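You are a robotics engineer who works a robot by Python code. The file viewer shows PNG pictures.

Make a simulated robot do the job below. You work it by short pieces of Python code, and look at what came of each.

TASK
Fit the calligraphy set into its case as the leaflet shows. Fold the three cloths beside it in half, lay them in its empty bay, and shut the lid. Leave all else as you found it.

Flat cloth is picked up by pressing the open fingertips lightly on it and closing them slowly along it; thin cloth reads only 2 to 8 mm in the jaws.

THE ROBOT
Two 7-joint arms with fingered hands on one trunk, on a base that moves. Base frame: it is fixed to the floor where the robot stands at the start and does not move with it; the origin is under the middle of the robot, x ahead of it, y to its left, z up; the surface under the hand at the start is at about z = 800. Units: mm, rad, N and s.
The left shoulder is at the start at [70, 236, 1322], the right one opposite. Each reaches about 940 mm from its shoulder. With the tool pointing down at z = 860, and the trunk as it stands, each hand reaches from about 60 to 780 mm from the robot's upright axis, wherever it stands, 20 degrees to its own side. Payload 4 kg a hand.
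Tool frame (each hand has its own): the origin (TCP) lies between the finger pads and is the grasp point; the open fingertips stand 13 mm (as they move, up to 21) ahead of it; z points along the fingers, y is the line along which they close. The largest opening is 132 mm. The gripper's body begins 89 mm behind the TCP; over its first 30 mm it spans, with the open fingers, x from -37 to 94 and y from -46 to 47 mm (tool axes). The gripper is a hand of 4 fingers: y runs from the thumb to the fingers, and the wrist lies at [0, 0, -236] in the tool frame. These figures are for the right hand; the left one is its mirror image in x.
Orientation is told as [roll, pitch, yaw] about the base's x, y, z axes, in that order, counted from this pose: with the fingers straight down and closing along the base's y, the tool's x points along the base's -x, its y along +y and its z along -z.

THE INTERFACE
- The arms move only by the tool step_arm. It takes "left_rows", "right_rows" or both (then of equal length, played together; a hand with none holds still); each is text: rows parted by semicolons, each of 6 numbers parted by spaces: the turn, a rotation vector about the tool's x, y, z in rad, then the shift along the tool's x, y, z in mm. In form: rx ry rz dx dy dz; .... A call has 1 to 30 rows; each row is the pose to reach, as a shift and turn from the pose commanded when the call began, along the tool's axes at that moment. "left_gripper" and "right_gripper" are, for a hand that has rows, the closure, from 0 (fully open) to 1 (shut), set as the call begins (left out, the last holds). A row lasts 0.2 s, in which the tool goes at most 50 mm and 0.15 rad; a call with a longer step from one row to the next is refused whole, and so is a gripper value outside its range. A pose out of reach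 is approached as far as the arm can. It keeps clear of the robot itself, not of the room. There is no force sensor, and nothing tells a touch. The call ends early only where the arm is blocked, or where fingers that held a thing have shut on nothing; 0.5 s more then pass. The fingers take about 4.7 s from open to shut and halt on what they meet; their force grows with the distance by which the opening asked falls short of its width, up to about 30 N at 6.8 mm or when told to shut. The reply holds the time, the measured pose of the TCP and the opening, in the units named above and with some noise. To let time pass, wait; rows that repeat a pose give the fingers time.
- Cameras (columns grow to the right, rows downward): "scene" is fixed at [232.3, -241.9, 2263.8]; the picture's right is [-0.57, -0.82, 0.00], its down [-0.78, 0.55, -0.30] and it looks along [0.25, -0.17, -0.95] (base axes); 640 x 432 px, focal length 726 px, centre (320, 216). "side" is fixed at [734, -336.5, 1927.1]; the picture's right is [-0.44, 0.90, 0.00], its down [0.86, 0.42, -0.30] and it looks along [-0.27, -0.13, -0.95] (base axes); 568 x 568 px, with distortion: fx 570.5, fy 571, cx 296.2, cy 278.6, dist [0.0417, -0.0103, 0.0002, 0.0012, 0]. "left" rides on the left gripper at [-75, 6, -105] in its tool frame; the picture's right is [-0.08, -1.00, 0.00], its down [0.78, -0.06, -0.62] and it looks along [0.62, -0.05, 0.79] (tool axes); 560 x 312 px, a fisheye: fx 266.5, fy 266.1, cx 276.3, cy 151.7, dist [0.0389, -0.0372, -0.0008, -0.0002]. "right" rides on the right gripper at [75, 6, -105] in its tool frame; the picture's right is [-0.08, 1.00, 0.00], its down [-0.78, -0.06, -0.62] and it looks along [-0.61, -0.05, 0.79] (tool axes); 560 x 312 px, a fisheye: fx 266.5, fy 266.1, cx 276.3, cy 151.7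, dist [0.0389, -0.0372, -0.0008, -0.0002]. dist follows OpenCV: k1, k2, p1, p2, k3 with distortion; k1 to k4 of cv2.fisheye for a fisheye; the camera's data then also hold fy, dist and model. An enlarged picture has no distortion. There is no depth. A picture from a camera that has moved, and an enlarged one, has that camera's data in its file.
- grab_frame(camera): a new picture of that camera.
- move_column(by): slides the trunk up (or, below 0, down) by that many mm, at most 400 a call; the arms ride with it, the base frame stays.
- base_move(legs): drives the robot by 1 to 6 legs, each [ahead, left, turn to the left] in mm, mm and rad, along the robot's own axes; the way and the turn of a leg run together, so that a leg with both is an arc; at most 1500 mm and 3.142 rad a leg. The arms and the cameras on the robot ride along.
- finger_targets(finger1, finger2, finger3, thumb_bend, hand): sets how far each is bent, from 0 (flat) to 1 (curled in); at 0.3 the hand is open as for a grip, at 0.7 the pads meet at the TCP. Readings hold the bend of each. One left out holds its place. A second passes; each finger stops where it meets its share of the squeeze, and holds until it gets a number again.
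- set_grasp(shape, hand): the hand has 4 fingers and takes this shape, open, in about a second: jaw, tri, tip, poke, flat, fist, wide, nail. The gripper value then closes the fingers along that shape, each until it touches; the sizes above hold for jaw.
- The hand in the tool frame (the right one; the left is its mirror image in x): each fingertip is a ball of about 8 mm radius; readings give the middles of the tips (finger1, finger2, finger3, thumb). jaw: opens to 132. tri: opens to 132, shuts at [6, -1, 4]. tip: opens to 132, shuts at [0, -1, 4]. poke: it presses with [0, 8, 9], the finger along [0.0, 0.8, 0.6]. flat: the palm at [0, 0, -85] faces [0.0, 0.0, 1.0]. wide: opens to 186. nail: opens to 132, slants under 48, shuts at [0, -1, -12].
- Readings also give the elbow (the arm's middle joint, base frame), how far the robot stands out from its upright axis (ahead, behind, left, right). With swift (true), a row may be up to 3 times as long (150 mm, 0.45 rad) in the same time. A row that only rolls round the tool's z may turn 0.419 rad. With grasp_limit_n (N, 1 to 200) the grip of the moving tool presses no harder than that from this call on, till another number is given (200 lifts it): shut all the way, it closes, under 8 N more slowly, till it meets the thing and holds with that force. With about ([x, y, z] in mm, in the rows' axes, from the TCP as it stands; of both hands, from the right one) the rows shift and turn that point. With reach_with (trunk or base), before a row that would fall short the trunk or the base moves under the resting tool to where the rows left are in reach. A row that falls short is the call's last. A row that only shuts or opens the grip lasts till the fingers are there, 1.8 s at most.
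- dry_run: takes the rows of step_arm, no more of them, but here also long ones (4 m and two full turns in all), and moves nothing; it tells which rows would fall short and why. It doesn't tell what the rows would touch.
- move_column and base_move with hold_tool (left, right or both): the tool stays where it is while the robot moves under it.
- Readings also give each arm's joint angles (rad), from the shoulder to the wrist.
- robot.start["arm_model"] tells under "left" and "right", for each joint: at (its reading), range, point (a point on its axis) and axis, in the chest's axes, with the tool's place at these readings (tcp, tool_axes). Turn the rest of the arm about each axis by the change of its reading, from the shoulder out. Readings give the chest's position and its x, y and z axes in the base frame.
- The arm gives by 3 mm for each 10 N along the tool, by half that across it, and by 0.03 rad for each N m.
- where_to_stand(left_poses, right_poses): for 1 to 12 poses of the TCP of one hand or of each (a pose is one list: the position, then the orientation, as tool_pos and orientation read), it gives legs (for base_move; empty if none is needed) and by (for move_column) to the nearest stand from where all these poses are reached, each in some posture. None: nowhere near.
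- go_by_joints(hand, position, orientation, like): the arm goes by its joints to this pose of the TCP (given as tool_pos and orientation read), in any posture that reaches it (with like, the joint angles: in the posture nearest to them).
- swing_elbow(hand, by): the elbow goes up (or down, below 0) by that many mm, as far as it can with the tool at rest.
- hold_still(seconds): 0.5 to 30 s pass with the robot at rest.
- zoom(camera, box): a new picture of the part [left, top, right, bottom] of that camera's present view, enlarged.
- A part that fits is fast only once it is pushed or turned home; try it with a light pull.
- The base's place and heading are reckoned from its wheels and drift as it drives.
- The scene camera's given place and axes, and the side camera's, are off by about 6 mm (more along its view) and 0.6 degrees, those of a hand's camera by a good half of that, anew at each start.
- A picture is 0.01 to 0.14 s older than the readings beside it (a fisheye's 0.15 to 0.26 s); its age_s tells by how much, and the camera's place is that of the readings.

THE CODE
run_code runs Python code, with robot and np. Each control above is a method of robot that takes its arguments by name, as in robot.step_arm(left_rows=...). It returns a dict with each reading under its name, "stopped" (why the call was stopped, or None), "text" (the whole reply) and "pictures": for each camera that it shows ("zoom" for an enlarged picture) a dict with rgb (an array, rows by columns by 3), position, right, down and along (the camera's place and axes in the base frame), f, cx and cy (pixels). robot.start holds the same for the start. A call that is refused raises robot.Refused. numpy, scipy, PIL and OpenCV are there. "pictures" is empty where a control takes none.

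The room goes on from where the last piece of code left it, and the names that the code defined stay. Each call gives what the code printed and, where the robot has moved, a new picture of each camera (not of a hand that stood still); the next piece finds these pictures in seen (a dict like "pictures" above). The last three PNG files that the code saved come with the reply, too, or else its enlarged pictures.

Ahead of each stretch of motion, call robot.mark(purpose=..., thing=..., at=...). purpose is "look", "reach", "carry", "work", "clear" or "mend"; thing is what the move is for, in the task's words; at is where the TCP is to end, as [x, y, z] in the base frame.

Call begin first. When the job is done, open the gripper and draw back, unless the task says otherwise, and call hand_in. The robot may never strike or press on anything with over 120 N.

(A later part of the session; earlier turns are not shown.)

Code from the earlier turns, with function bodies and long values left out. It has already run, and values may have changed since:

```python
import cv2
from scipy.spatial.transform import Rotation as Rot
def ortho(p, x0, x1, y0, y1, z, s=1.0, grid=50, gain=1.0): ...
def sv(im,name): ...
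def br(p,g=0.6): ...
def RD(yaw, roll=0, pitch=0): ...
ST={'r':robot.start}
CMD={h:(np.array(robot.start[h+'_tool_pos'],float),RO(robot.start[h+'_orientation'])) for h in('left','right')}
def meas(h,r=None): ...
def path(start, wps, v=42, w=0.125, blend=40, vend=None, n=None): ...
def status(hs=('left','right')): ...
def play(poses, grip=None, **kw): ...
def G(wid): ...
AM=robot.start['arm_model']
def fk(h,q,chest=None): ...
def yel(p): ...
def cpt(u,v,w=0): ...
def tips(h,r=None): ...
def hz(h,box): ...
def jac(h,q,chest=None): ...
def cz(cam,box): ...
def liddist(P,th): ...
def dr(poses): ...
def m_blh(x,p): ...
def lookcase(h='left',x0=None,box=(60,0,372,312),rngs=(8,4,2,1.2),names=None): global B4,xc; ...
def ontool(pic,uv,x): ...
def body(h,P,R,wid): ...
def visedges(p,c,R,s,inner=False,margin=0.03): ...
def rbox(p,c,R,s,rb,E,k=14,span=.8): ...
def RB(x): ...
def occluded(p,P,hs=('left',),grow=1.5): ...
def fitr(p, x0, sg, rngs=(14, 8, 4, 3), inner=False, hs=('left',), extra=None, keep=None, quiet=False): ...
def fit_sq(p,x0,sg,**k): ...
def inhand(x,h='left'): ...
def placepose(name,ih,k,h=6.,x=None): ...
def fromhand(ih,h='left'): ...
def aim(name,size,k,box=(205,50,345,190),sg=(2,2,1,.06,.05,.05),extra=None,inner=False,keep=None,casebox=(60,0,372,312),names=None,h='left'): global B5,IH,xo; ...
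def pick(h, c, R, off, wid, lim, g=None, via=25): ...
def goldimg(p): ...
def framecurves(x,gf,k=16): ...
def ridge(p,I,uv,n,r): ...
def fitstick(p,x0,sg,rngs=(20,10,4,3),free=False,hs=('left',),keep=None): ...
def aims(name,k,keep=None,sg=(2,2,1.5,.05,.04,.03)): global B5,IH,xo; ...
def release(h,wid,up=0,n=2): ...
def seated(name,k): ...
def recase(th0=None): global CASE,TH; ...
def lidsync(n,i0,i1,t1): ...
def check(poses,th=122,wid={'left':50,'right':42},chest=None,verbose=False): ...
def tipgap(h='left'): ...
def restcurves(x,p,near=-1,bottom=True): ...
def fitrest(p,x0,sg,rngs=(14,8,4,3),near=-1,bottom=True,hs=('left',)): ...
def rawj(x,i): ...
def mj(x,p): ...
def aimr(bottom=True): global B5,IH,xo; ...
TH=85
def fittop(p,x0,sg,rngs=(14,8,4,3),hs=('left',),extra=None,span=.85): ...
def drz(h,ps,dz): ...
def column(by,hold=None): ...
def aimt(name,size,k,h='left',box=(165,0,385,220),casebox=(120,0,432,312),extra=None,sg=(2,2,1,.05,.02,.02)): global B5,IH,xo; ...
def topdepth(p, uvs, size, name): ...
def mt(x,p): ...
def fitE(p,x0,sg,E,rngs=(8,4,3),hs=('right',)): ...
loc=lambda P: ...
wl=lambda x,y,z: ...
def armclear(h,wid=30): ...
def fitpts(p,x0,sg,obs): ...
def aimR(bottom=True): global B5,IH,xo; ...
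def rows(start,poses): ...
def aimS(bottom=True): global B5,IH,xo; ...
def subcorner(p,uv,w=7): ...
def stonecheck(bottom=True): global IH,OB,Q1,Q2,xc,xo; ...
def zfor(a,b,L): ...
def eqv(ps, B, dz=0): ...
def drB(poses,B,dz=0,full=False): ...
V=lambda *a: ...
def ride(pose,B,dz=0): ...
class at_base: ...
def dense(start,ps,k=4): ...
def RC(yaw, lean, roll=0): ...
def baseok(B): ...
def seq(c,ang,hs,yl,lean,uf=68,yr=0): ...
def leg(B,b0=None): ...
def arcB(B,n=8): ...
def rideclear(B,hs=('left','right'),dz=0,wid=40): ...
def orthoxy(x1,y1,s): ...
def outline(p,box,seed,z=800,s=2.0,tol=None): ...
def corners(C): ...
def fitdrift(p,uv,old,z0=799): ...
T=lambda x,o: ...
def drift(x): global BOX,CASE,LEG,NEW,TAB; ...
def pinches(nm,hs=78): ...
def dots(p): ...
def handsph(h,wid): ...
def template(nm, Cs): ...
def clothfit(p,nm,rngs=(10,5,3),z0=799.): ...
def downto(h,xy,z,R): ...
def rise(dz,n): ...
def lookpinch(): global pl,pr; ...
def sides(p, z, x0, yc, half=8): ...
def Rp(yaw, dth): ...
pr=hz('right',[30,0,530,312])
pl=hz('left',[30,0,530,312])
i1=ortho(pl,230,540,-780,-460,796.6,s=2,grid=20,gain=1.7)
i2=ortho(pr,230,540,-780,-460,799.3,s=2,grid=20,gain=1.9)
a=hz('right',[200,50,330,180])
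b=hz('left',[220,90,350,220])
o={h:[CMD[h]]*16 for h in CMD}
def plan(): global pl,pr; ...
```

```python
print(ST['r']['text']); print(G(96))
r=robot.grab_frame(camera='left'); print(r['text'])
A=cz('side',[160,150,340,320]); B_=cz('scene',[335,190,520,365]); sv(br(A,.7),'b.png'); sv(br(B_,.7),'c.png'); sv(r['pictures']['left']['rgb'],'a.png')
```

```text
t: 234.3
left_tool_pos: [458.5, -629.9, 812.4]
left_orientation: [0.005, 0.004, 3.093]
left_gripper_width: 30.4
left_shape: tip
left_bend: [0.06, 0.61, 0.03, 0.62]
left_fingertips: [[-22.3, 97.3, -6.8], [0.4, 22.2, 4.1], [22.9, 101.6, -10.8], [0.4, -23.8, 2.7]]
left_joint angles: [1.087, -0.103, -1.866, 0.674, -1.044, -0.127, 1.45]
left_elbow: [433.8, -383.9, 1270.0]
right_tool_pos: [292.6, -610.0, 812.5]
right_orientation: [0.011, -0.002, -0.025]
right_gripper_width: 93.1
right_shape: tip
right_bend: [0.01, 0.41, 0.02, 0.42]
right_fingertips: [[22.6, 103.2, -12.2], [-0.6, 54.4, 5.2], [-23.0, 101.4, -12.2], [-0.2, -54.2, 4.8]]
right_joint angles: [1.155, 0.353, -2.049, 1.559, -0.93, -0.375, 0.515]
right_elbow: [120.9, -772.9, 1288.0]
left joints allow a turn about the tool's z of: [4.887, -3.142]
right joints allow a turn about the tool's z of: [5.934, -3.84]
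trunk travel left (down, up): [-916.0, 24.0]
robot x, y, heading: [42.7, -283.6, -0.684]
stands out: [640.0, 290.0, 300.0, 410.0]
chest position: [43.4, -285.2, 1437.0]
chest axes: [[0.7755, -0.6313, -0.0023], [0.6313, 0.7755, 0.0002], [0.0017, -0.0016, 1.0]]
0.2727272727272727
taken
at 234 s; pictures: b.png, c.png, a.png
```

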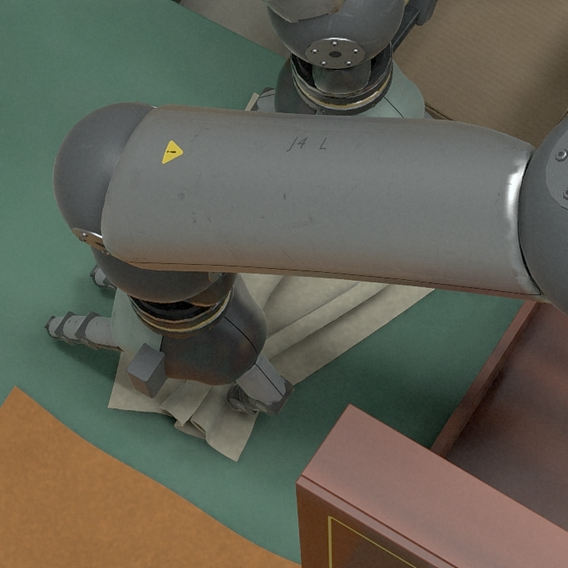

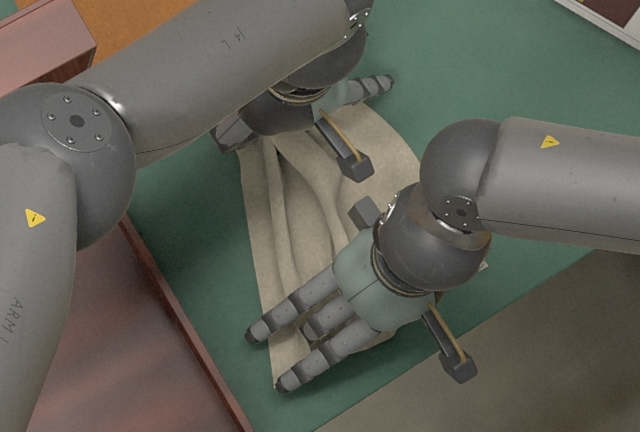

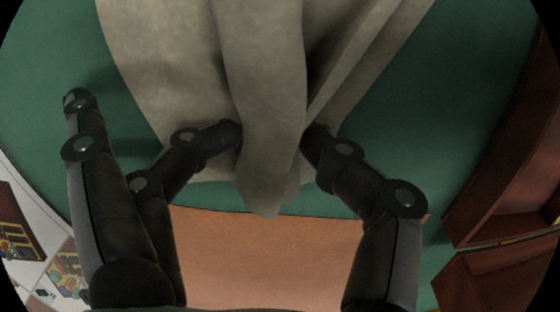

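```python
_hs2=handsph
def handsph(h,wid):
    c,r=_hs2(h,wid)
    if ST['r'][h+'_shape']!='tip': return c,r
    ex=[(x,y,z) for x in(-23,23) for y,z in((103,-12),(92,-25),(80,-38),(65,-55),(50,-73),(86,0),(70,-22))]
    return np.vstack([c,ex]),np.r_[r,[8.5]*len(ex)]
def RH(yaw,lean,roll=0): return RC(yaw,lean,roll)
for yl,ll,lr,uf in [(180,30,12,98),(160,30,12,98),(150,32,10,100),(160,35,15,100)]:
    o={}
    for h,P,u,y,ln in(('left',V(480,-667),uf,yl,ll),('right',V(282,-682),uf-200,0,lr)):
        R=RD(177 if h=='left' else -1); Rc=RH(y,ln); R1=RH(y,ln*.6)
        k=[(CMD[h][0]+[0,0,50],CMD[h][1]),(np.r_[P,811],R),(np.r_[P+[-8,30],950],R),(cpt(u-15,-380,225),R1),(cpt(u,-250,215),Rc),(cpt(u,-185,150),Rc),(cpt(u,-118,88),Rc),(cpt(u,-180,45),Rc),(cpt(u,-232,5),Rc),(cpt(u,-232,70),Rc)]
        o[h]=dense(CMD[h],k,3)
    print('==',yl,ll,lr,uf); check(o,TH,{'left':10,'right':10},verbose=True); dr(o)
```

```text
== 180 30 12 98
left rows 30 ik err 6.4 lid: arm 61 (row 0) hand -1 (row 14) wall 261 elbow [ 527. -334. 1367.] q [ 1.43  0.15 -2.34  1.82 -1.22 -0.7   2.42]
 arm [ 61  67  75  77  98  95 105 125 130 119 118 126  99  82  78  70  65  65
  68  75  86  93  87  81  76  72  69  78  78  76] 
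 hand [117 117 116 126 135 139 134 125 115 102  89  78  50  25  -1   8  15   7
  13  22  40  25  19  16  21  24  18  20  18  16]
right rows 30 ik err 0.3 lid: arm 197 (row 25) hand 187 (row 16) wall 511 elbow [ 227. -685. 1329.] q [ 1.3  -0.04 -2.16  1.94 -1.05 -0.66  1.31]
arm to arm 13
right hand would fall short: row 16 (row 16: the arm would meet the other arm; short by 24.0 mm and 0.0 rad; another posture of the arm reaches the last pose; with reach_with the robot looks for a place from which the rows are in reach)
== 160 30 12 98
left rows 30 ik err 6.4 lid: arm 61 (row 0) hand 4 (row 14) wall 259 elbow [ 529. -330. 1363.] q [ 1.42  0.16 -2.32  1.82 -1.24 -0.71  2.06]
 arm [ 61  67  75  77  98  95 105 125 130 121 119 126  99  82  78  70  65  65
  68  75  86  92  85  79  74  71  68  76  78  76] 
 hand [117 117 116 126 135 139 134 125 115 101  86  72  39  22   4  11  26  31
  37  48  56  52  44  44  34  27  23  22  20  19]
right rows 30 ik err 0.3 lid: arm 197 (row 25) hand 187 (row 16) wall 511 elbow [ 227. -685. 1329.] q [ 1.3  -0.04 -2.16  1.94 -1.05 -0.66  1.31]
arm to arm 13
right hand would fall short: row 16 (row 16: the arm would meet the other arm; short by 23.0 mm and 0.0 rad; another posture of the arm reaches the last pose; with reach_with the robot looks for a place from which the rows are in reach)
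== 150 32 10 100
left rows 30 ik err 6.4 lid: arm 61 (row 0) hand 7 (row 14) wall 269 elbow [ 519. -346. 1368.] q [ 1.44  0.11 -2.38  1.81 -1.24 -0.71  1.95]
 arm [ 61  67  75  77  98  95 105 125 130 122 120 126  99  82  79  71  67  68
  71  79  89  97  91  85  81  78  74  83  81  79] 
 hand [117 117 116 126 135 139 134 125 115 100  86  72  35  18   7  11  27  36
  48  56  58  59  56  44  35  27  24  23  21  19]
right rows 30 ik err 0.3 lid: arm 188 (row 25) hand 181 (row 16) wall 511 elbow [ 228. -685. 1330.] q [ 1.3  -0.04 -2.14  1.92 -1.07 -0.61  1.3 ]
arm to arm 4
left hand would fall short: row 15, 16 (row 15: the arm would meet the other arm; short by 34.0 mm and 0.052 rad; another posture of the arm reaches the last pose; with reach_with the robot looks for a place from which the rows are in reach)
== 160 35 15 100
left rows 30 ik err 6.4 lid: arm 61 (row 0) hand 3 (row 14) wall 279 elbow [ 510. -355. 1358.] q [ 1.41  0.07 -2.38  1.79 -1.31 -0.74  2.2 ]
 arm [ 61  67  75  77  98  95 105 125 130 122 121 128 101  86  83  77  74  75
  79  87  97 102  96  90  86  83  80  89  87  86] 
 hand [117 117 116 126 135 139 134 125 115 101  87  73  40  20   3  10  26  32
  35  47  55  50  42  41  34  26  22  21  19  17]
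right rows 30 ik err 0.3 lid: arm 206 (row 25) hand 191 (row 16) wall 511 elbow [ 227. -685. 1329.] q [ 1.3  -0.04 -2.19  1.96 -1.02 -0.73  1.32]
arm to arm 6
left hand would fall short: row 15, 16 (row 15: the arm would meet the other arm; short by 42.0 mm and 0.087 rad; another posture of the arm reaches the last pose; with reach_with the robot looks for a place from which the rows are in reach)
at 234 s; pictures: scene, side
```

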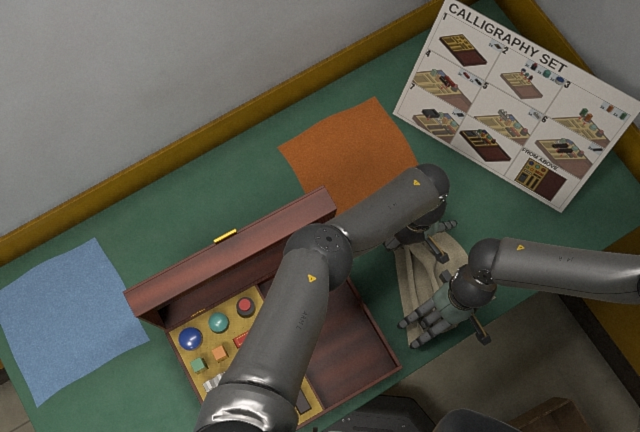

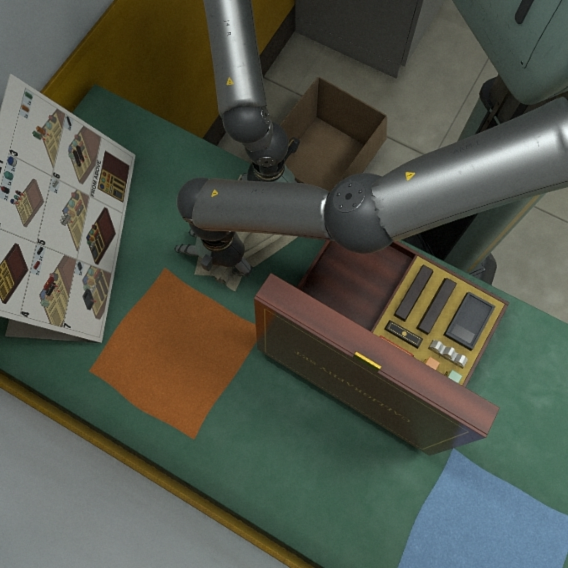

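```python
def tippose(which,xy,dz,yaw,roll,w=96,h='left'):
    # TCP pose that puts this fingertip dz over the flat cloth; the other tip stands higher
    R=Rp(yaw,roll if which=='thumb' else -roll)
    t=V(0,-w/2-9,4) if which=='thumb' else V(0,w/2+8,5.2)
    z=(808.6 if which=='thumb' else 807.4)+(0.6 if h=='right' else 0)+dz
    return (V(xy[0],xy[1],z)-R@t,R)
robot.mark(purpose='mend',thing='beige cloth',at=[480.,-620.,840.])
play({h:[(CMD[h][0]+[0,0,7],CMD[h][1])] for h in CMD})
hl=tippose('finger',(478,-678),14,177,10); hr=tippose('thumb',(282,-692),14,-1,10,h='right')
pL=path(CMD['left'],[(CMD['left'][0]+[0,0,38],None),hl],v=10,blend=15); pR=path(CMD['right'],[(CMD['right'][0]+[0,0,16],None),hr],v=10,blend=10,n=len(pL))
print(len(pL)); check({'left':pL,'right':pR},TH,{'left':96,'right':96})
play({'left':pL,'right':pR},{'left':G(96)}); status(); plan()
```

```text
9
left rows 9 ik err 9.5 lid: arm 58 (row 0) hand 86 (row 8) wall 326 elbow [ 379. -427. 1281.] q [ 1.11 -0.32 -2.01  0.28 -1.21  0.09  1.34]
right rows 9 ik err 0.2 lid: arm 219 (row 1) hand 213 (row 1) wall 511 elbow [  83. -805. 1310.] q [ 1.2   0.51 -2.01  1.59 -0.88 -0.17  0.36]
arm to arm 13
left [ 480.7 -623.6  835.2] [ -9.8   0.2 177.1] w 94.1 err [-0.1  0.2 -1. ] [-0.2 -0.2  0.1] elbow [393.1, -369.1, 1216.0] q [0.782, -0.182, -0.572, 0.492, -0.904, -1.311, 0.449]
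right [ 282.5 -636.2  835.8] [10.4  0.  -1.1] w 95.2 err [-0.5  0.4 -1.2] [ 0.4 -0.  -0.1] elbow [79.0, -804.7, 1307.9] q [1.192, 0.513, -2.004, 1.593, -0.881, -0.176, 0.363]
t 239.9 chest [44.3, -287.6, 1436.9] base [42.7, -283.7, -0.684] stopped None
at 240 s; pictures: scene, right, left, side, b.png
```

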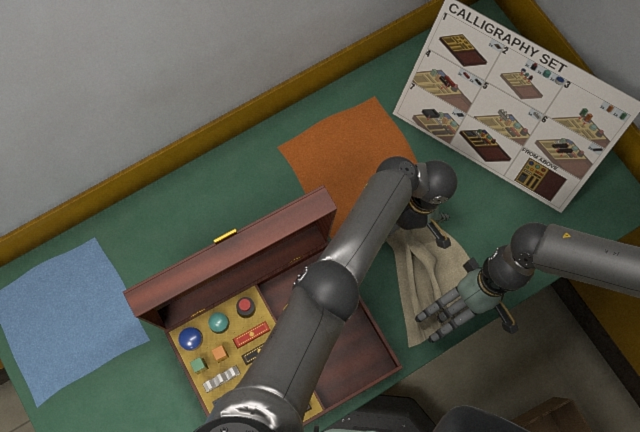

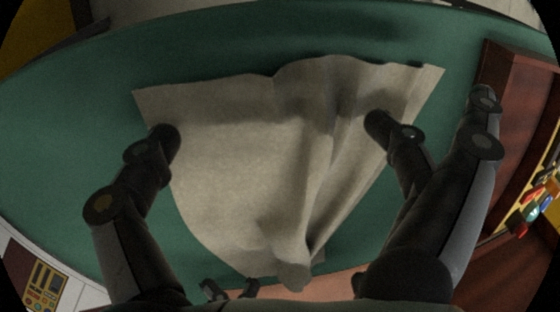

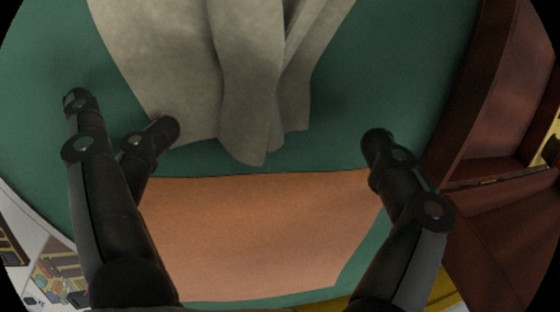

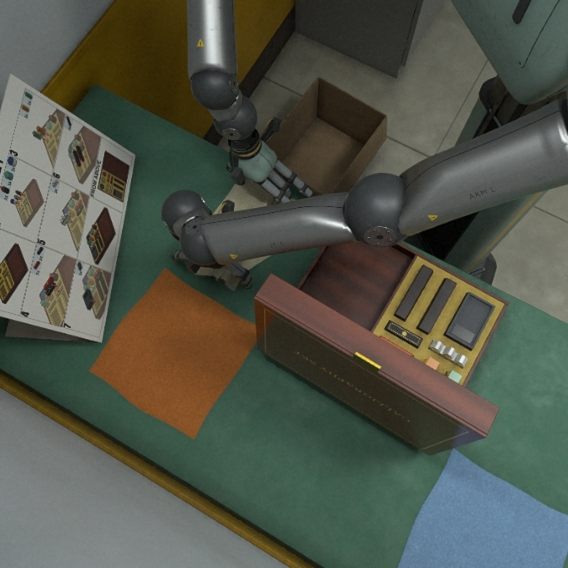

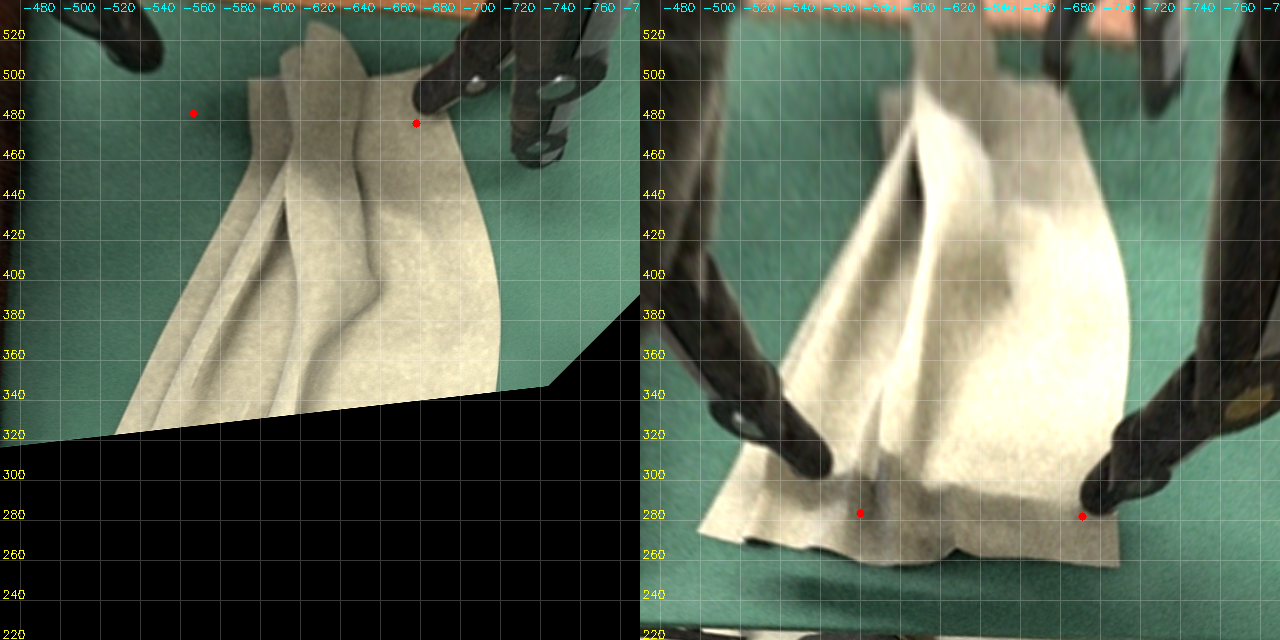

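```python
def tippose(which,xy,dz,yaw,roll,w=96,h='left',lean=0):
    R=Rot.from_euler('y',-lean,degrees=True).as_matrix()@Rp(yaw,roll if which=='thumb' else -roll)
    t=V(0,-w/2-9,4) if which=='thumb' else V(0,w/2+8,5.2)
    z=(808.6 if which=='thumb' else 807.4)+(0.6 if h=='right' else 0)+dz
    return (V(xy[0],xy[1],z)-R@t,R)
for roll,w,lean in[(3,132,0),(3,132,10),(4,132,15),(10,96,10)]:
    k=[tippose('finger',(478,-678),-1,177,roll,w,lean=lean),tippose('finger',(474,-736),-1,177,roll,w,lean=lean)]
    o=dense(CMD['left'],k,4); print(roll,w,lean); check({'left':o},TH,{'left':w,'right':96}); dr({'left':o})
print(tips('left').round(1),tips('right').round(1))
```

```text
3 132 0
left rows 8 ik err 0.2 lid: arm -13 (row 3) hand 64 (row 3) wall 301 elbow [ 384. -396. 1239.] q [ 0.85 -0.26 -0.61  0.26 -0.62 -1.08  0.21]
arm to arm 43
every row is in reach
3 132 10
left rows 8 ik err 0.0 lid: arm 12 (row 1) hand 66 (row 3) wall 315 elbow [ 379. -374. 1210.] q [ 0.77 -0.2  -0.86  0.51 -0.68 -1.14  0.46]
arm to arm 32
every row is in reach
4 132 15
left rows 8 ik err 0.0 lid: arm 17 (row 0) hand 66 (row 3) wall 319 elbow [ 374. -375. 1208.] q [ 0.77 -0.21 -0.96  0.54 -0.64 -1.17  0.52]
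arm to arm 30
every row is in reach
10 96 10
left rows 8 ik err 7.2 lid: arm 24 (row 0) hand 93 (row 0) wall 319 elbow [ 344. -415. 1240.] q [ 0.82 -0.38 -0.68  0.25 -0.17 -1.22 -0.06]
arm to arm 30
left hand would fall short: row 7, 8 (row 7: the arm would meet the robot's body; short by 13.0 mm and 0.0 rad; the last pose is in reach with the trunk moved by -200.0 mm; with reach_with the robot looks for a place from which the rows are in reach)
[[ 453.6 -719.4  825.3]
 [ 478.1 -678.4  821.3]
 [ 498.6 -728.3  829.7]
 [ 483.1 -566.9  840.9]] [[ 261.8 -536.5  866.5]
 [ 283.4 -580.1  840.8]
 [ 307.3 -539.1  866.2]
 [ 281.9 -691.2  823. ]]
at 240 s; pictures: scene, side
```

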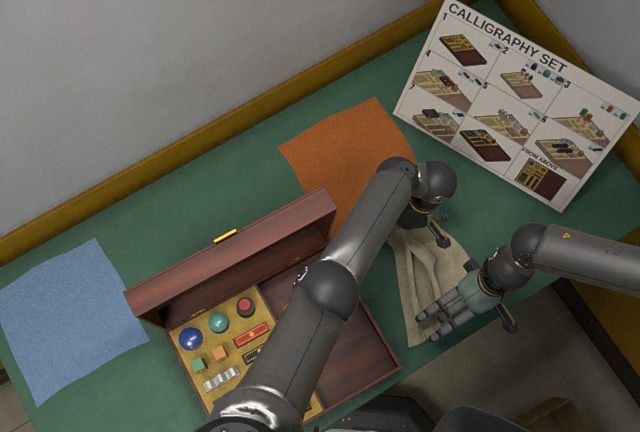

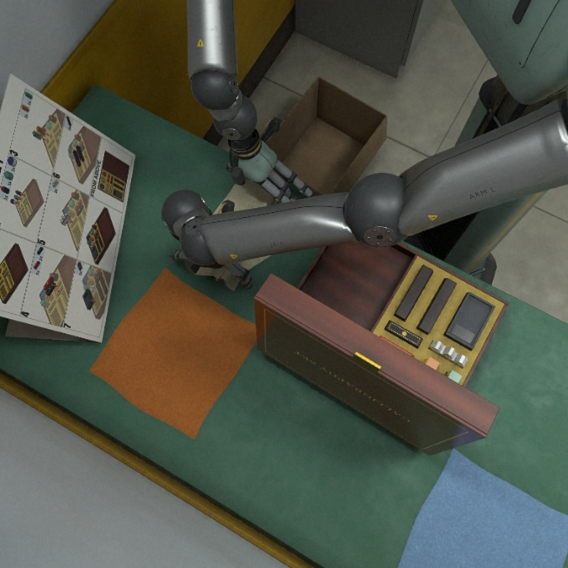

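```python
print(armclear('left'))
def selfmotion(h,n=40,step=0.08,wid=96):
    q0=np.array(ST['r'][h+'_joint angles']); P0,R0_=fk(h,q0); lo,hi=np.array(AM[h]['range']).T; out=[]
    for sg in(-1,1):
        q=q0.copy(); last=None
        for i in range(n):
            for it in range(6):
                P,R,J=jac(h,q); e=np.r_[P0[-1]-P[-1],300*Rot.from_matrix(R0_@R.T).as_rotvec()]; q=q+np.linalg.pinv(J)@e
            P,R,J=jac(h,q); nv=np.linalg.svd(J)[2][-1]; nv=nv*(sg*np.sign(nv[2]) if last is None else np.sign(nv@last)); last=nv
            if (q<lo).any() or (q>hi).any(): break
            C,r=body(h,P,R,wid)
            if i%3==0: print(sg,i,q.round(2),'elbow',P[3].round(),'lid',(liddist(C,TH)-r).min().round())
            q=q+step*nv
try: selfmotion('left')
except Exception as e: print('err',e)
```

```text
16.204062128344198
-1 0 [ 0.78 -0.18 -0.57  0.49 -0.9  -1.31  0.45] elbow [ 395. -369. 1215.] lid 16.0
-1 3 [ 0.85 -0.2  -0.67  0.39 -0.98 -1.19  0.55] elbow [ 400. -382. 1234.] lid 24.0
-1 6 [ 0.92 -0.22 -0.79  0.27 -1.03 -1.06  0.62] elbow [ 400. -398. 1253.] lid 37.0
-1 9 [ 0.98 -0.27 -0.89  0.13 -1.03 -0.92  0.64] elbow [ 392. -415. 1272.] lid 53.0
1 0 [ 0.78 -0.18 -0.57  0.49 -0.9  -1.31  0.45] elbow [ 395. -369. 1215.] lid 16.0
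1 3 [ 0.72 -0.18 -0.5   0.59 -0.79 -1.4   0.32] elbow [ 386. -358. 1199.] lid 17.0
1 6 [ 0.66 -0.18 -0.46  0.67 -0.65 -1.47  0.17] elbow [ 375. -349. 1186.] lid 23.0
1 9 [ 0.61 -0.19 -0.45  0.73 -0.49 -1.51  0.01] elbow [ 365. -343. 1176.] lid 33.0
1 12 [ 0.58 -0.2  -0.45  0.78 -0.32 -1.53 -0.14] elbow [ 356. -340. 1170.] lid 42.0
1 15 [ 0.56 -0.21 -0.46  0.8  -0.14 -1.54 -0.3 ] elbow [ 349. -339. 1166.] lid 52.0
1 18 [ 0.55 -0.22 -0.48  0.81  0.03 -1.54 -0.46] elbow [ 343. -340. 1165.] lid 63.0
1 21 [ 0.55 -0.24 -0.49  0.8   0.21 -1.54 -0.62] elbow [ 337. -345. 1166.] lid 74.0
1 24 [ 0.55 -0.27 -0.49  0.76  0.39 -1.52 -0.78] elbow [ 332. -352. 1170.] lid 84.0
1 27 [ 0.57 -0.3  -0.48  0.71  0.55 -1.49 -0.93] elbow [ 328. -361. 1176.] lid 90.0
1 30 [ 0.6  -0.34 -0.44  0.64  0.71 -1.44 -1.08] elbow [ 323. -374. 1186.] lid 90.0
1 33 [ 0.63 -0.39 -0.36  0.56  0.83 -1.37 -1.22] elbow [ 320. -388. 1199.] lid 90.0
at 240 s; pictures: none, as the robot has not moved
```

```python
kl=[tippose('finger',(478,-678),12,177,6,132,lean=12),tippose('finger',(478,-678),5,177,4,132,lean=20)]
pL=dense(CMD['left'],kl,3)+[kl[-1]]*2+[tippose('finger',(478,-678),z,177,4,132,lean=20) for z in(1.5,-1.2)]
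pR=dense(CMD['right'],[tippose('thumb',(282,-692),4,-1,10,h='right')],8)+[tippose('thumb',(282,-692),z,-1,10,h='right') for z in(1,-1.2)]
check({'left':pL,'right':pR},TH,{'left':132,'right':96},verbose=True); dr({'left':pL,'right':pR})
robot.mark(purpose='mend',thing='beige cloth',at=[float(x) for x in pL[-1][0]])
play({'left':pL,'right':pR},{'left':0.0}); status(); print(armclear('left',132),tips('left').round(1),tips('right').round(1))
pr=hz('right',[90,60,250,200]); pl=hz('left',[60,50,220,200]); sv(np.hstack([br(pl),br(pr)]),'a.png')
```

```text
left rows 10 ik err 0.1 lid: arm 16 (row 0) hand 65 (row 2) wall 319 elbow [ 397. -304. 1166.] q [ 0.63 -0.   -1.02  0.95 -0.78 -1.33  0.73]
 arm [16 19 24 31 38 45 45 45 46 46] 
 hand [73 69 65 66 66 67 67 67 67 67]
right rows 10 ik err 0.0 lid: arm 268 (row 0) hand 227 (row 0) wall 520 elbow [  84. -800. 1300.] q [ 1.17  0.49 -2.01  1.54 -0.86 -0.17  0.33]
arm to arm 35
every row is in reach
left [ 477.3 -603.3  818. ] [ -4.7  19.9 177.2] w 131.3 err [-0.8  1.3  0.8] [-0.4  0.1  0.3] elbow [395.0, -297.0, 1162.8] q [0.613, 0.012, -1.004, 0.984, -0.78, -1.342, 0.728]
right [ 282.8 -635.9  822.8] [ 9.7 -0.1 -1.1] w 95.7 err [-0.2  0.7  1. ] [-0.3 -0.1 -0.1] elbow [85.0, -800.1, 1303.0] q [1.183, 0.487, -2.035, 1.553, -0.848, -0.175, 0.358]
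t 242.6 chest [43.3, -285.9, 1437.2] base [42.7, -283.6, -0.684] stopped None
45.55891815390899 [[ 452.  -699.7  809.3]
 [ 478.5 -676.5  806.9]
 [ 492.8 -707.9  829.4]
 [ 480.  -527.3  821.5]] [[ 262.  -535.8  852.1]
 [ 283.7 -579.7  827.1]
 [ 307.6 -538.5  851.9]
 [ 281.8 -691.3  808.9]]
at 243 s; pictures: scene, right, left, side, a.png
```

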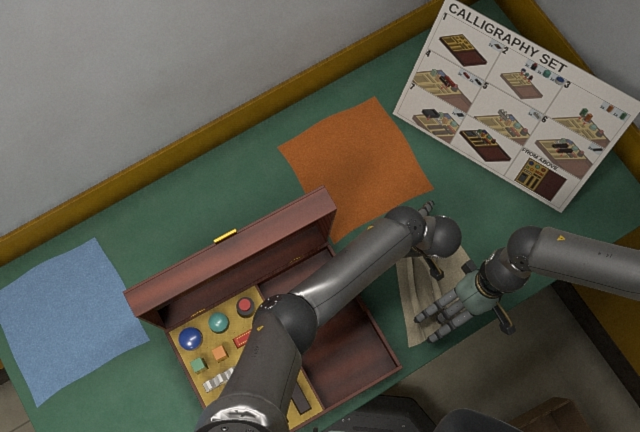

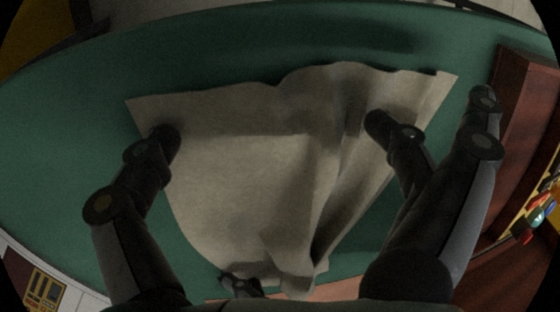

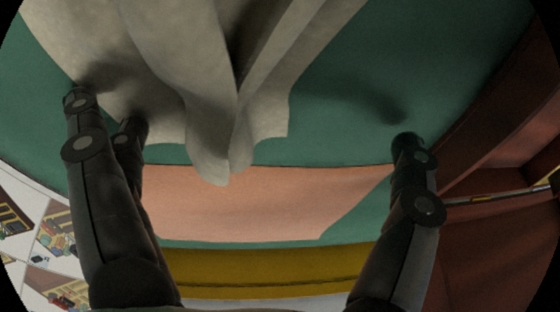

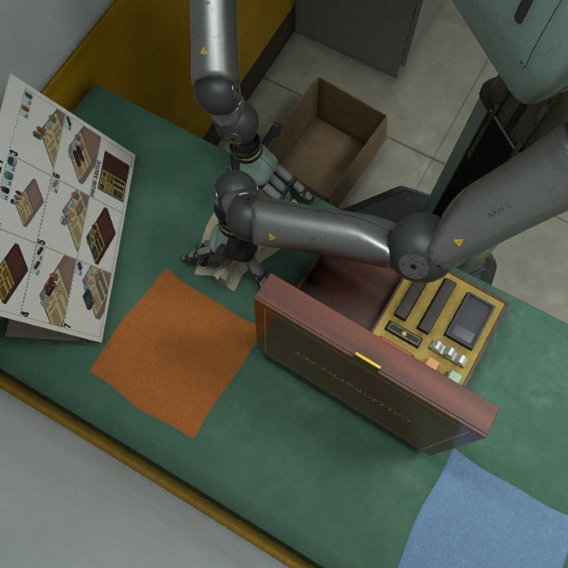

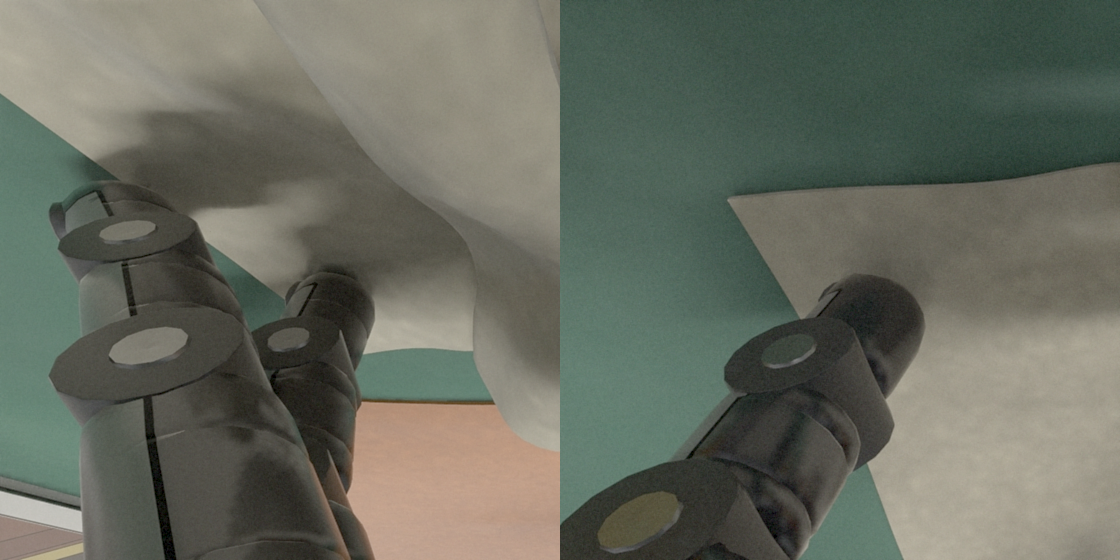

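```python
def stroke(d,n,dz=-0.5):
    s=np.cumsum(np.r_[0.4,np.ones(n-2),0.6]); s/=s[-1]
    return {h:[(CMD[h][0]+V(d[h][0]*t,d[h][1]*t,dz),CMD[h][1]) for t in s] for h in d}
o=stroke({'left':(-4,-66),'right':(-2,-38)},7); dr(o)
robot.mark(purpose='mend',thing='beige cloth',at=[float(x) for x in o['left'][-1][0]])
play(o); status(); print(armclear('left',132)); plan()
```

```text
every row is in reach
left [ 473.4 -669.7  817.3] [ -4.7  19.9 177.1] w 131.0 err [-0.7  0.9  0.6] [-0.4  0.1  0.2] elbow [365.0, -376.8, 1208.1] q [0.764, -0.223, -1.063, 0.553, -0.583, -1.185, 0.567]
right [ 281.7 -671.   822.6] [ 9.9 -0.2 -0.9] w 96.7 err [0.7 3.6 1.3] [-0.1 -0.2  0.1] elbow [75.0, -808.1, 1310.0] q [1.199, 0.525, -2.039, 1.501, -0.84, -0.113, 0.279]
t 244.5 chest [43.0, -285.0, 1436.9] base [42.7, -283.7, -0.684] stopped None
81.37706044500347
at 245 s; pictures: scene, right, left, side, b.png
```

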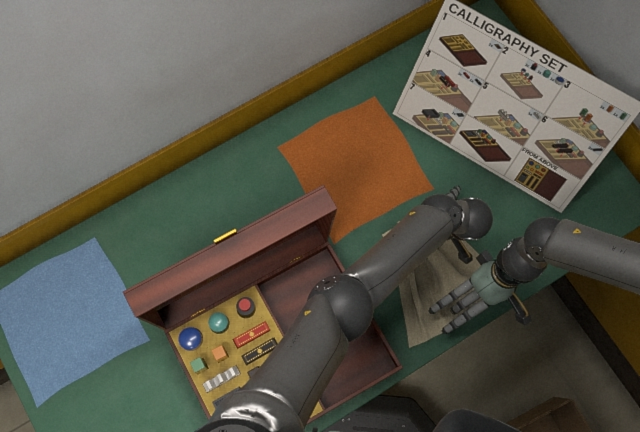

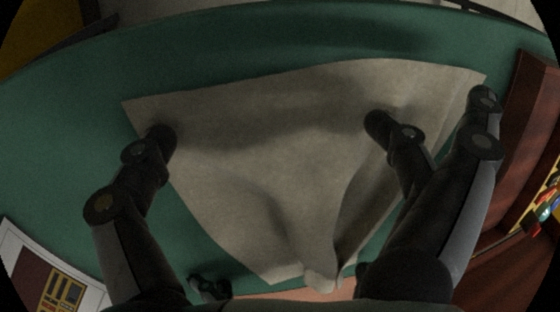

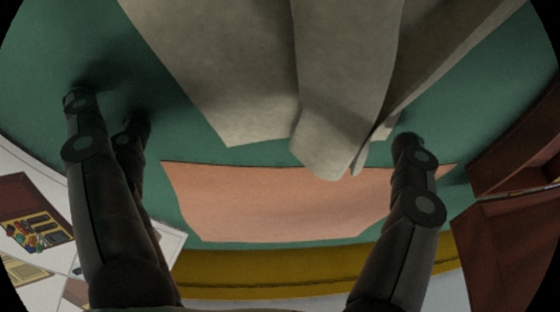

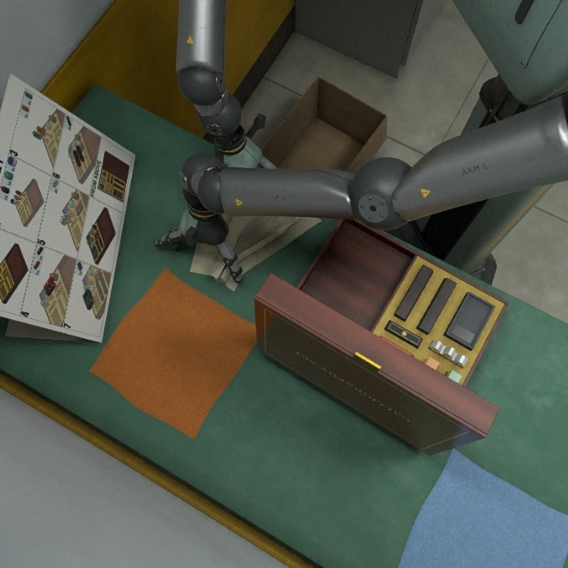

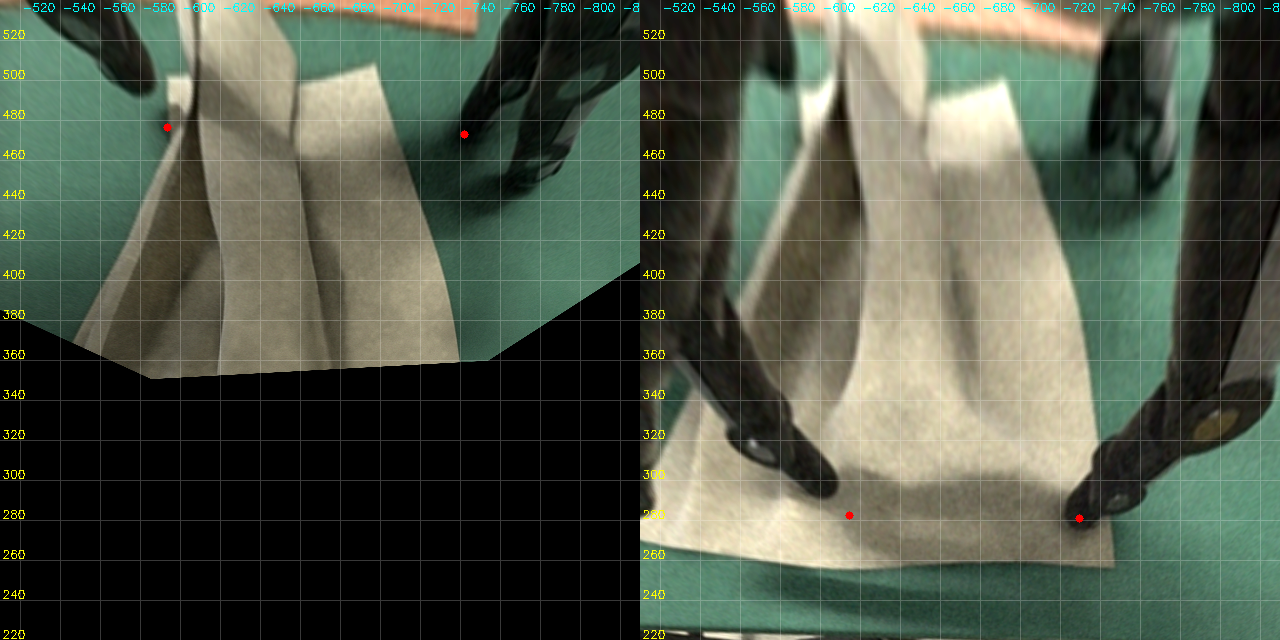

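```python
pl=hz('left',[130,100,480,260]); f,im=clothfit(pl,'orange',z0=797); sv(im,'a.png')
pl=hz('left',[60,50,200,170]); sv(br(pl,.5),'b.png')
pl=hz('left',[340,80,460,190]); sv(br(pl,.5),'c.png')
print(tips('left').round(1))
```

```text
orange n 32 shift [-0.3 -4.8] deg 0.18 z 796.6 rms 0.1
[[ 447.9 -766.1  808.6]
 [ 472.7 -742.2  806.3]
 [ 488.7 -774.4  828.7]
 [ 476.3 -593.7  820.8]]
at 245 s; pictures: a.png, b.png, c.png
```

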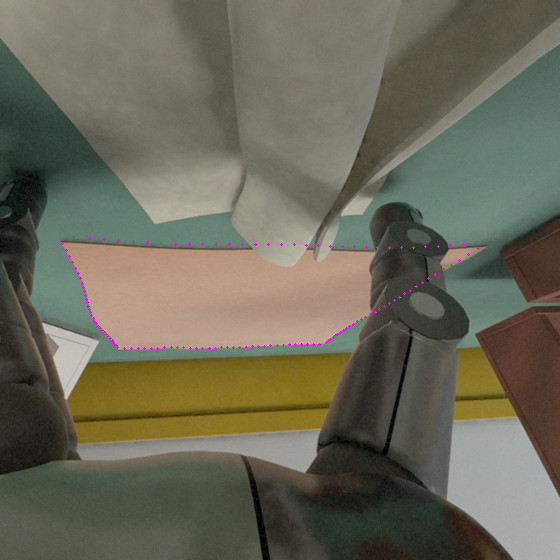

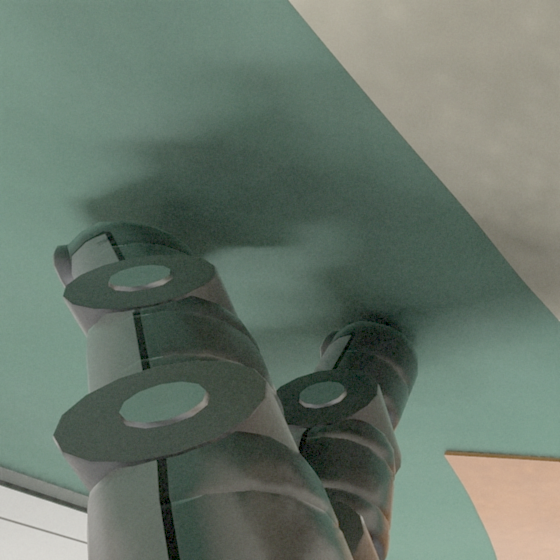

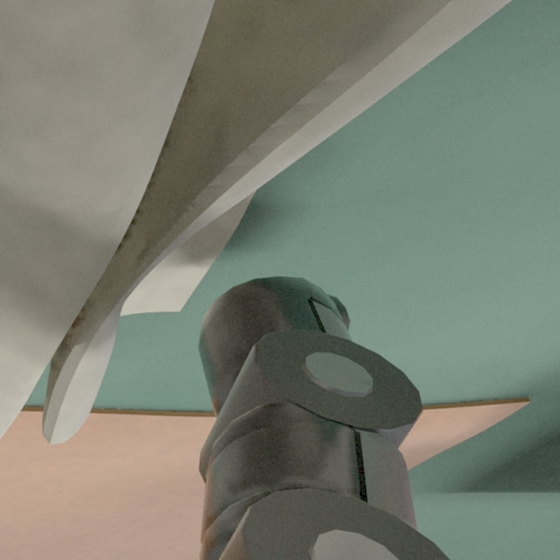

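```python
kl=[tippose('thumb',(486,-598),10,177,0,132,lean=20),tippose('thumb',(487,-600),3,177,6,132,lean=20)]
pL=dense(CMD['left'],kl,2)+[tippose('thumb',(487,-600),z,177,6,132,lean=20) for z in(0,-2.5,-4)]
check({'left':pL},TH,{'left':132,'right':96},verbose=True); dr({'left':pL})
o2=[(pL[-1][0]+V(4*t,88*t,0),pL[-1][1]) for t in np.linspace(0.1,1,6)]; check({'left':pL+o2},TH,{'left':132,'right':96},verbose=True)
robot.mark(purpose='mend',thing='beige cloth',at=[float(x) for x in pL[-1][0]])
play({'left':pL}); status(); print(armclear('left',132),tips('left').round(1))
pl=hz('left',[340,80,460,190]); sv(br(pl,.5),'c.png')
```

```text
left rows 7 ik err 0.1 lid: arm 53 (row 3) hand 120 (row 1) wall 351 elbow [ 394. -333. 1186.] q [ 0.72 -0.07 -1.14  0.79 -0.57 -1.08  0.62]
 arm [78 69 59 53 54 54 55] 
 hand [121 120 121 122 122 123 123]
arm to arm 24
every row is in reach
left rows 13 ik err 0.2 lid: arm 31 (row 12) hand 53 (row 12) wall 351 elbow [ 424. -237. 1153.] q [ 0.57  0.2  -1.1   1.22 -0.69 -1.19  0.73]
 arm [78 69 59 53 54 54 55 51 47 41 38 34 31] 
 hand [121 120 121 122 122 123 123 115 101  87  74  63  53]
arm to arm 24
left [ 478.5 -674.   816. ] [  4.5  20.1 176.6] w 131.8 err [-0.8  0.1  1.6] [ 0.4 -0.2 -0.1] elbow [395.1, -329.1, 1182.8] q [0.707, -0.056, -1.133, 0.84, -0.585, -1.108, 0.627]
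right [ 281.9 -674.5  822.2] [ 9.7 -0.2 -1. ] w 96.7 err [0.9 0.1 0.9] [-0.3 -0.2 -0. ] elbow [73.9, -807.9, 1309.9] q [1.201, 0.527, -2.04, 1.499, -0.838, -0.117, 0.278]
t 246.7 chest [43.4, -286.6, 1436.9] base [42.7, -283.7, -0.686] stopped None
53.90407735413852 [[ 446.9 -768.7  821.9]
 [ 473.3 -748.4  816.8]
 [ 487.2 -776.5  843. ]
 [ 486.2 -598.7  808. ]]
at 247 s; pictures: scene, right, left, side, c.png
```

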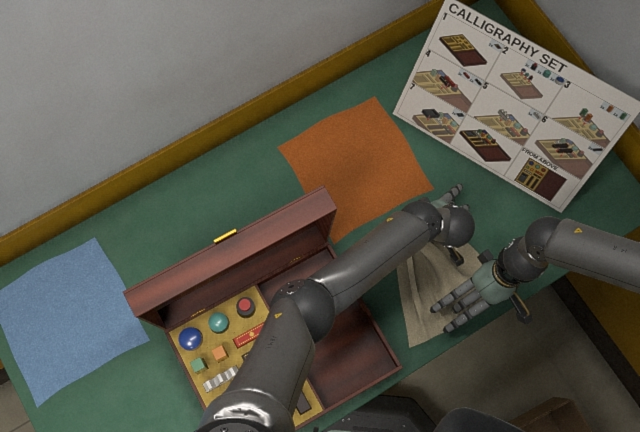

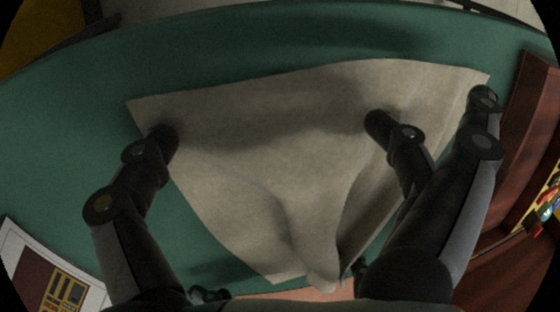

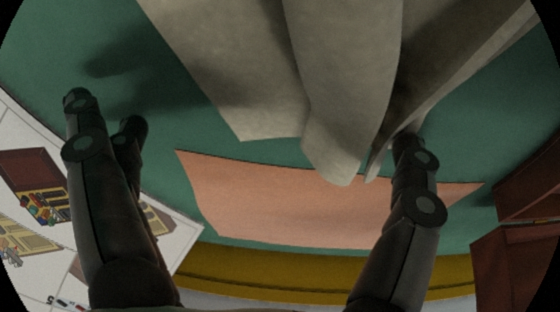

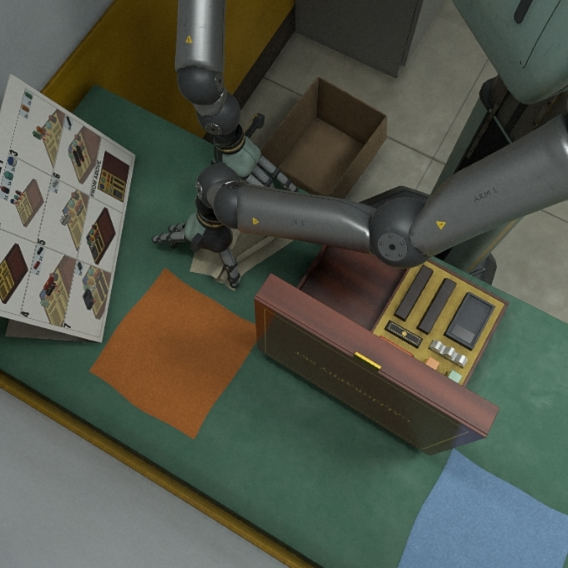

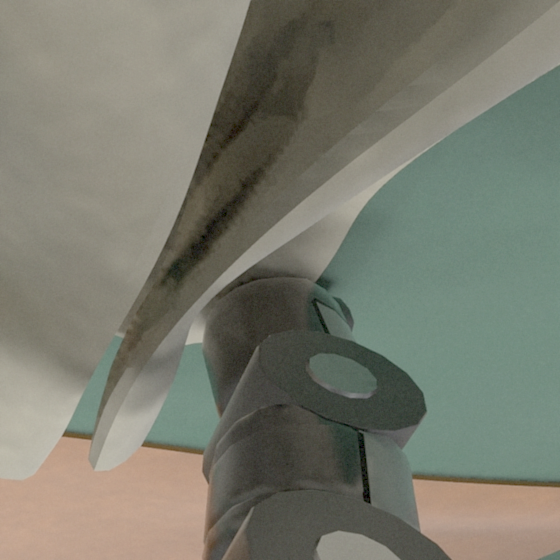

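```python
o=stroke({'left':(3,88)},8,dz=-0.2); dr(o)
robot.mark(purpose='mend',thing='beige cloth',at=[float(x) for x in o['left'][-1][0]])
play(o); status(); print(armclear('left',132),tips('left').round(1)); plan()
```

```text
every row is in reach
left [ 481.3 -587.1  816.6] [  4.6  20.  176.7] w 131.8 err [-1.  -1.   2.4] [ 0.3 -0.   0. ] elbow [424.7, -237.0, 1153.9] q [0.571, 0.204, -1.101, 1.244, -0.721, -1.208, 0.763]
right [ 281.7 -675.   822.4] [ 9.6 -0.3 -1.1] w 96.2 err [ 0.7 -0.4  1.1] [-0.4 -0.3 -0.1] elbow [75.1, -807.9, 1310.0] q [1.201, 0.527, -2.04, 1.499, -0.84, -0.117, 0.279]
t 248.8 chest [43.2, -286.5, 1437.1] base [42.7, -283.7, -0.686] stopped None
30.96467499250629 [[ 449.9 -681.9  822.7]
 [ 476.3 -661.5  817.5]
 [ 490.2 -689.6  843.7]
 [ 488.9 -510.7  807.6]]
at 249 s; pictures: scene, left, side, b.png
```

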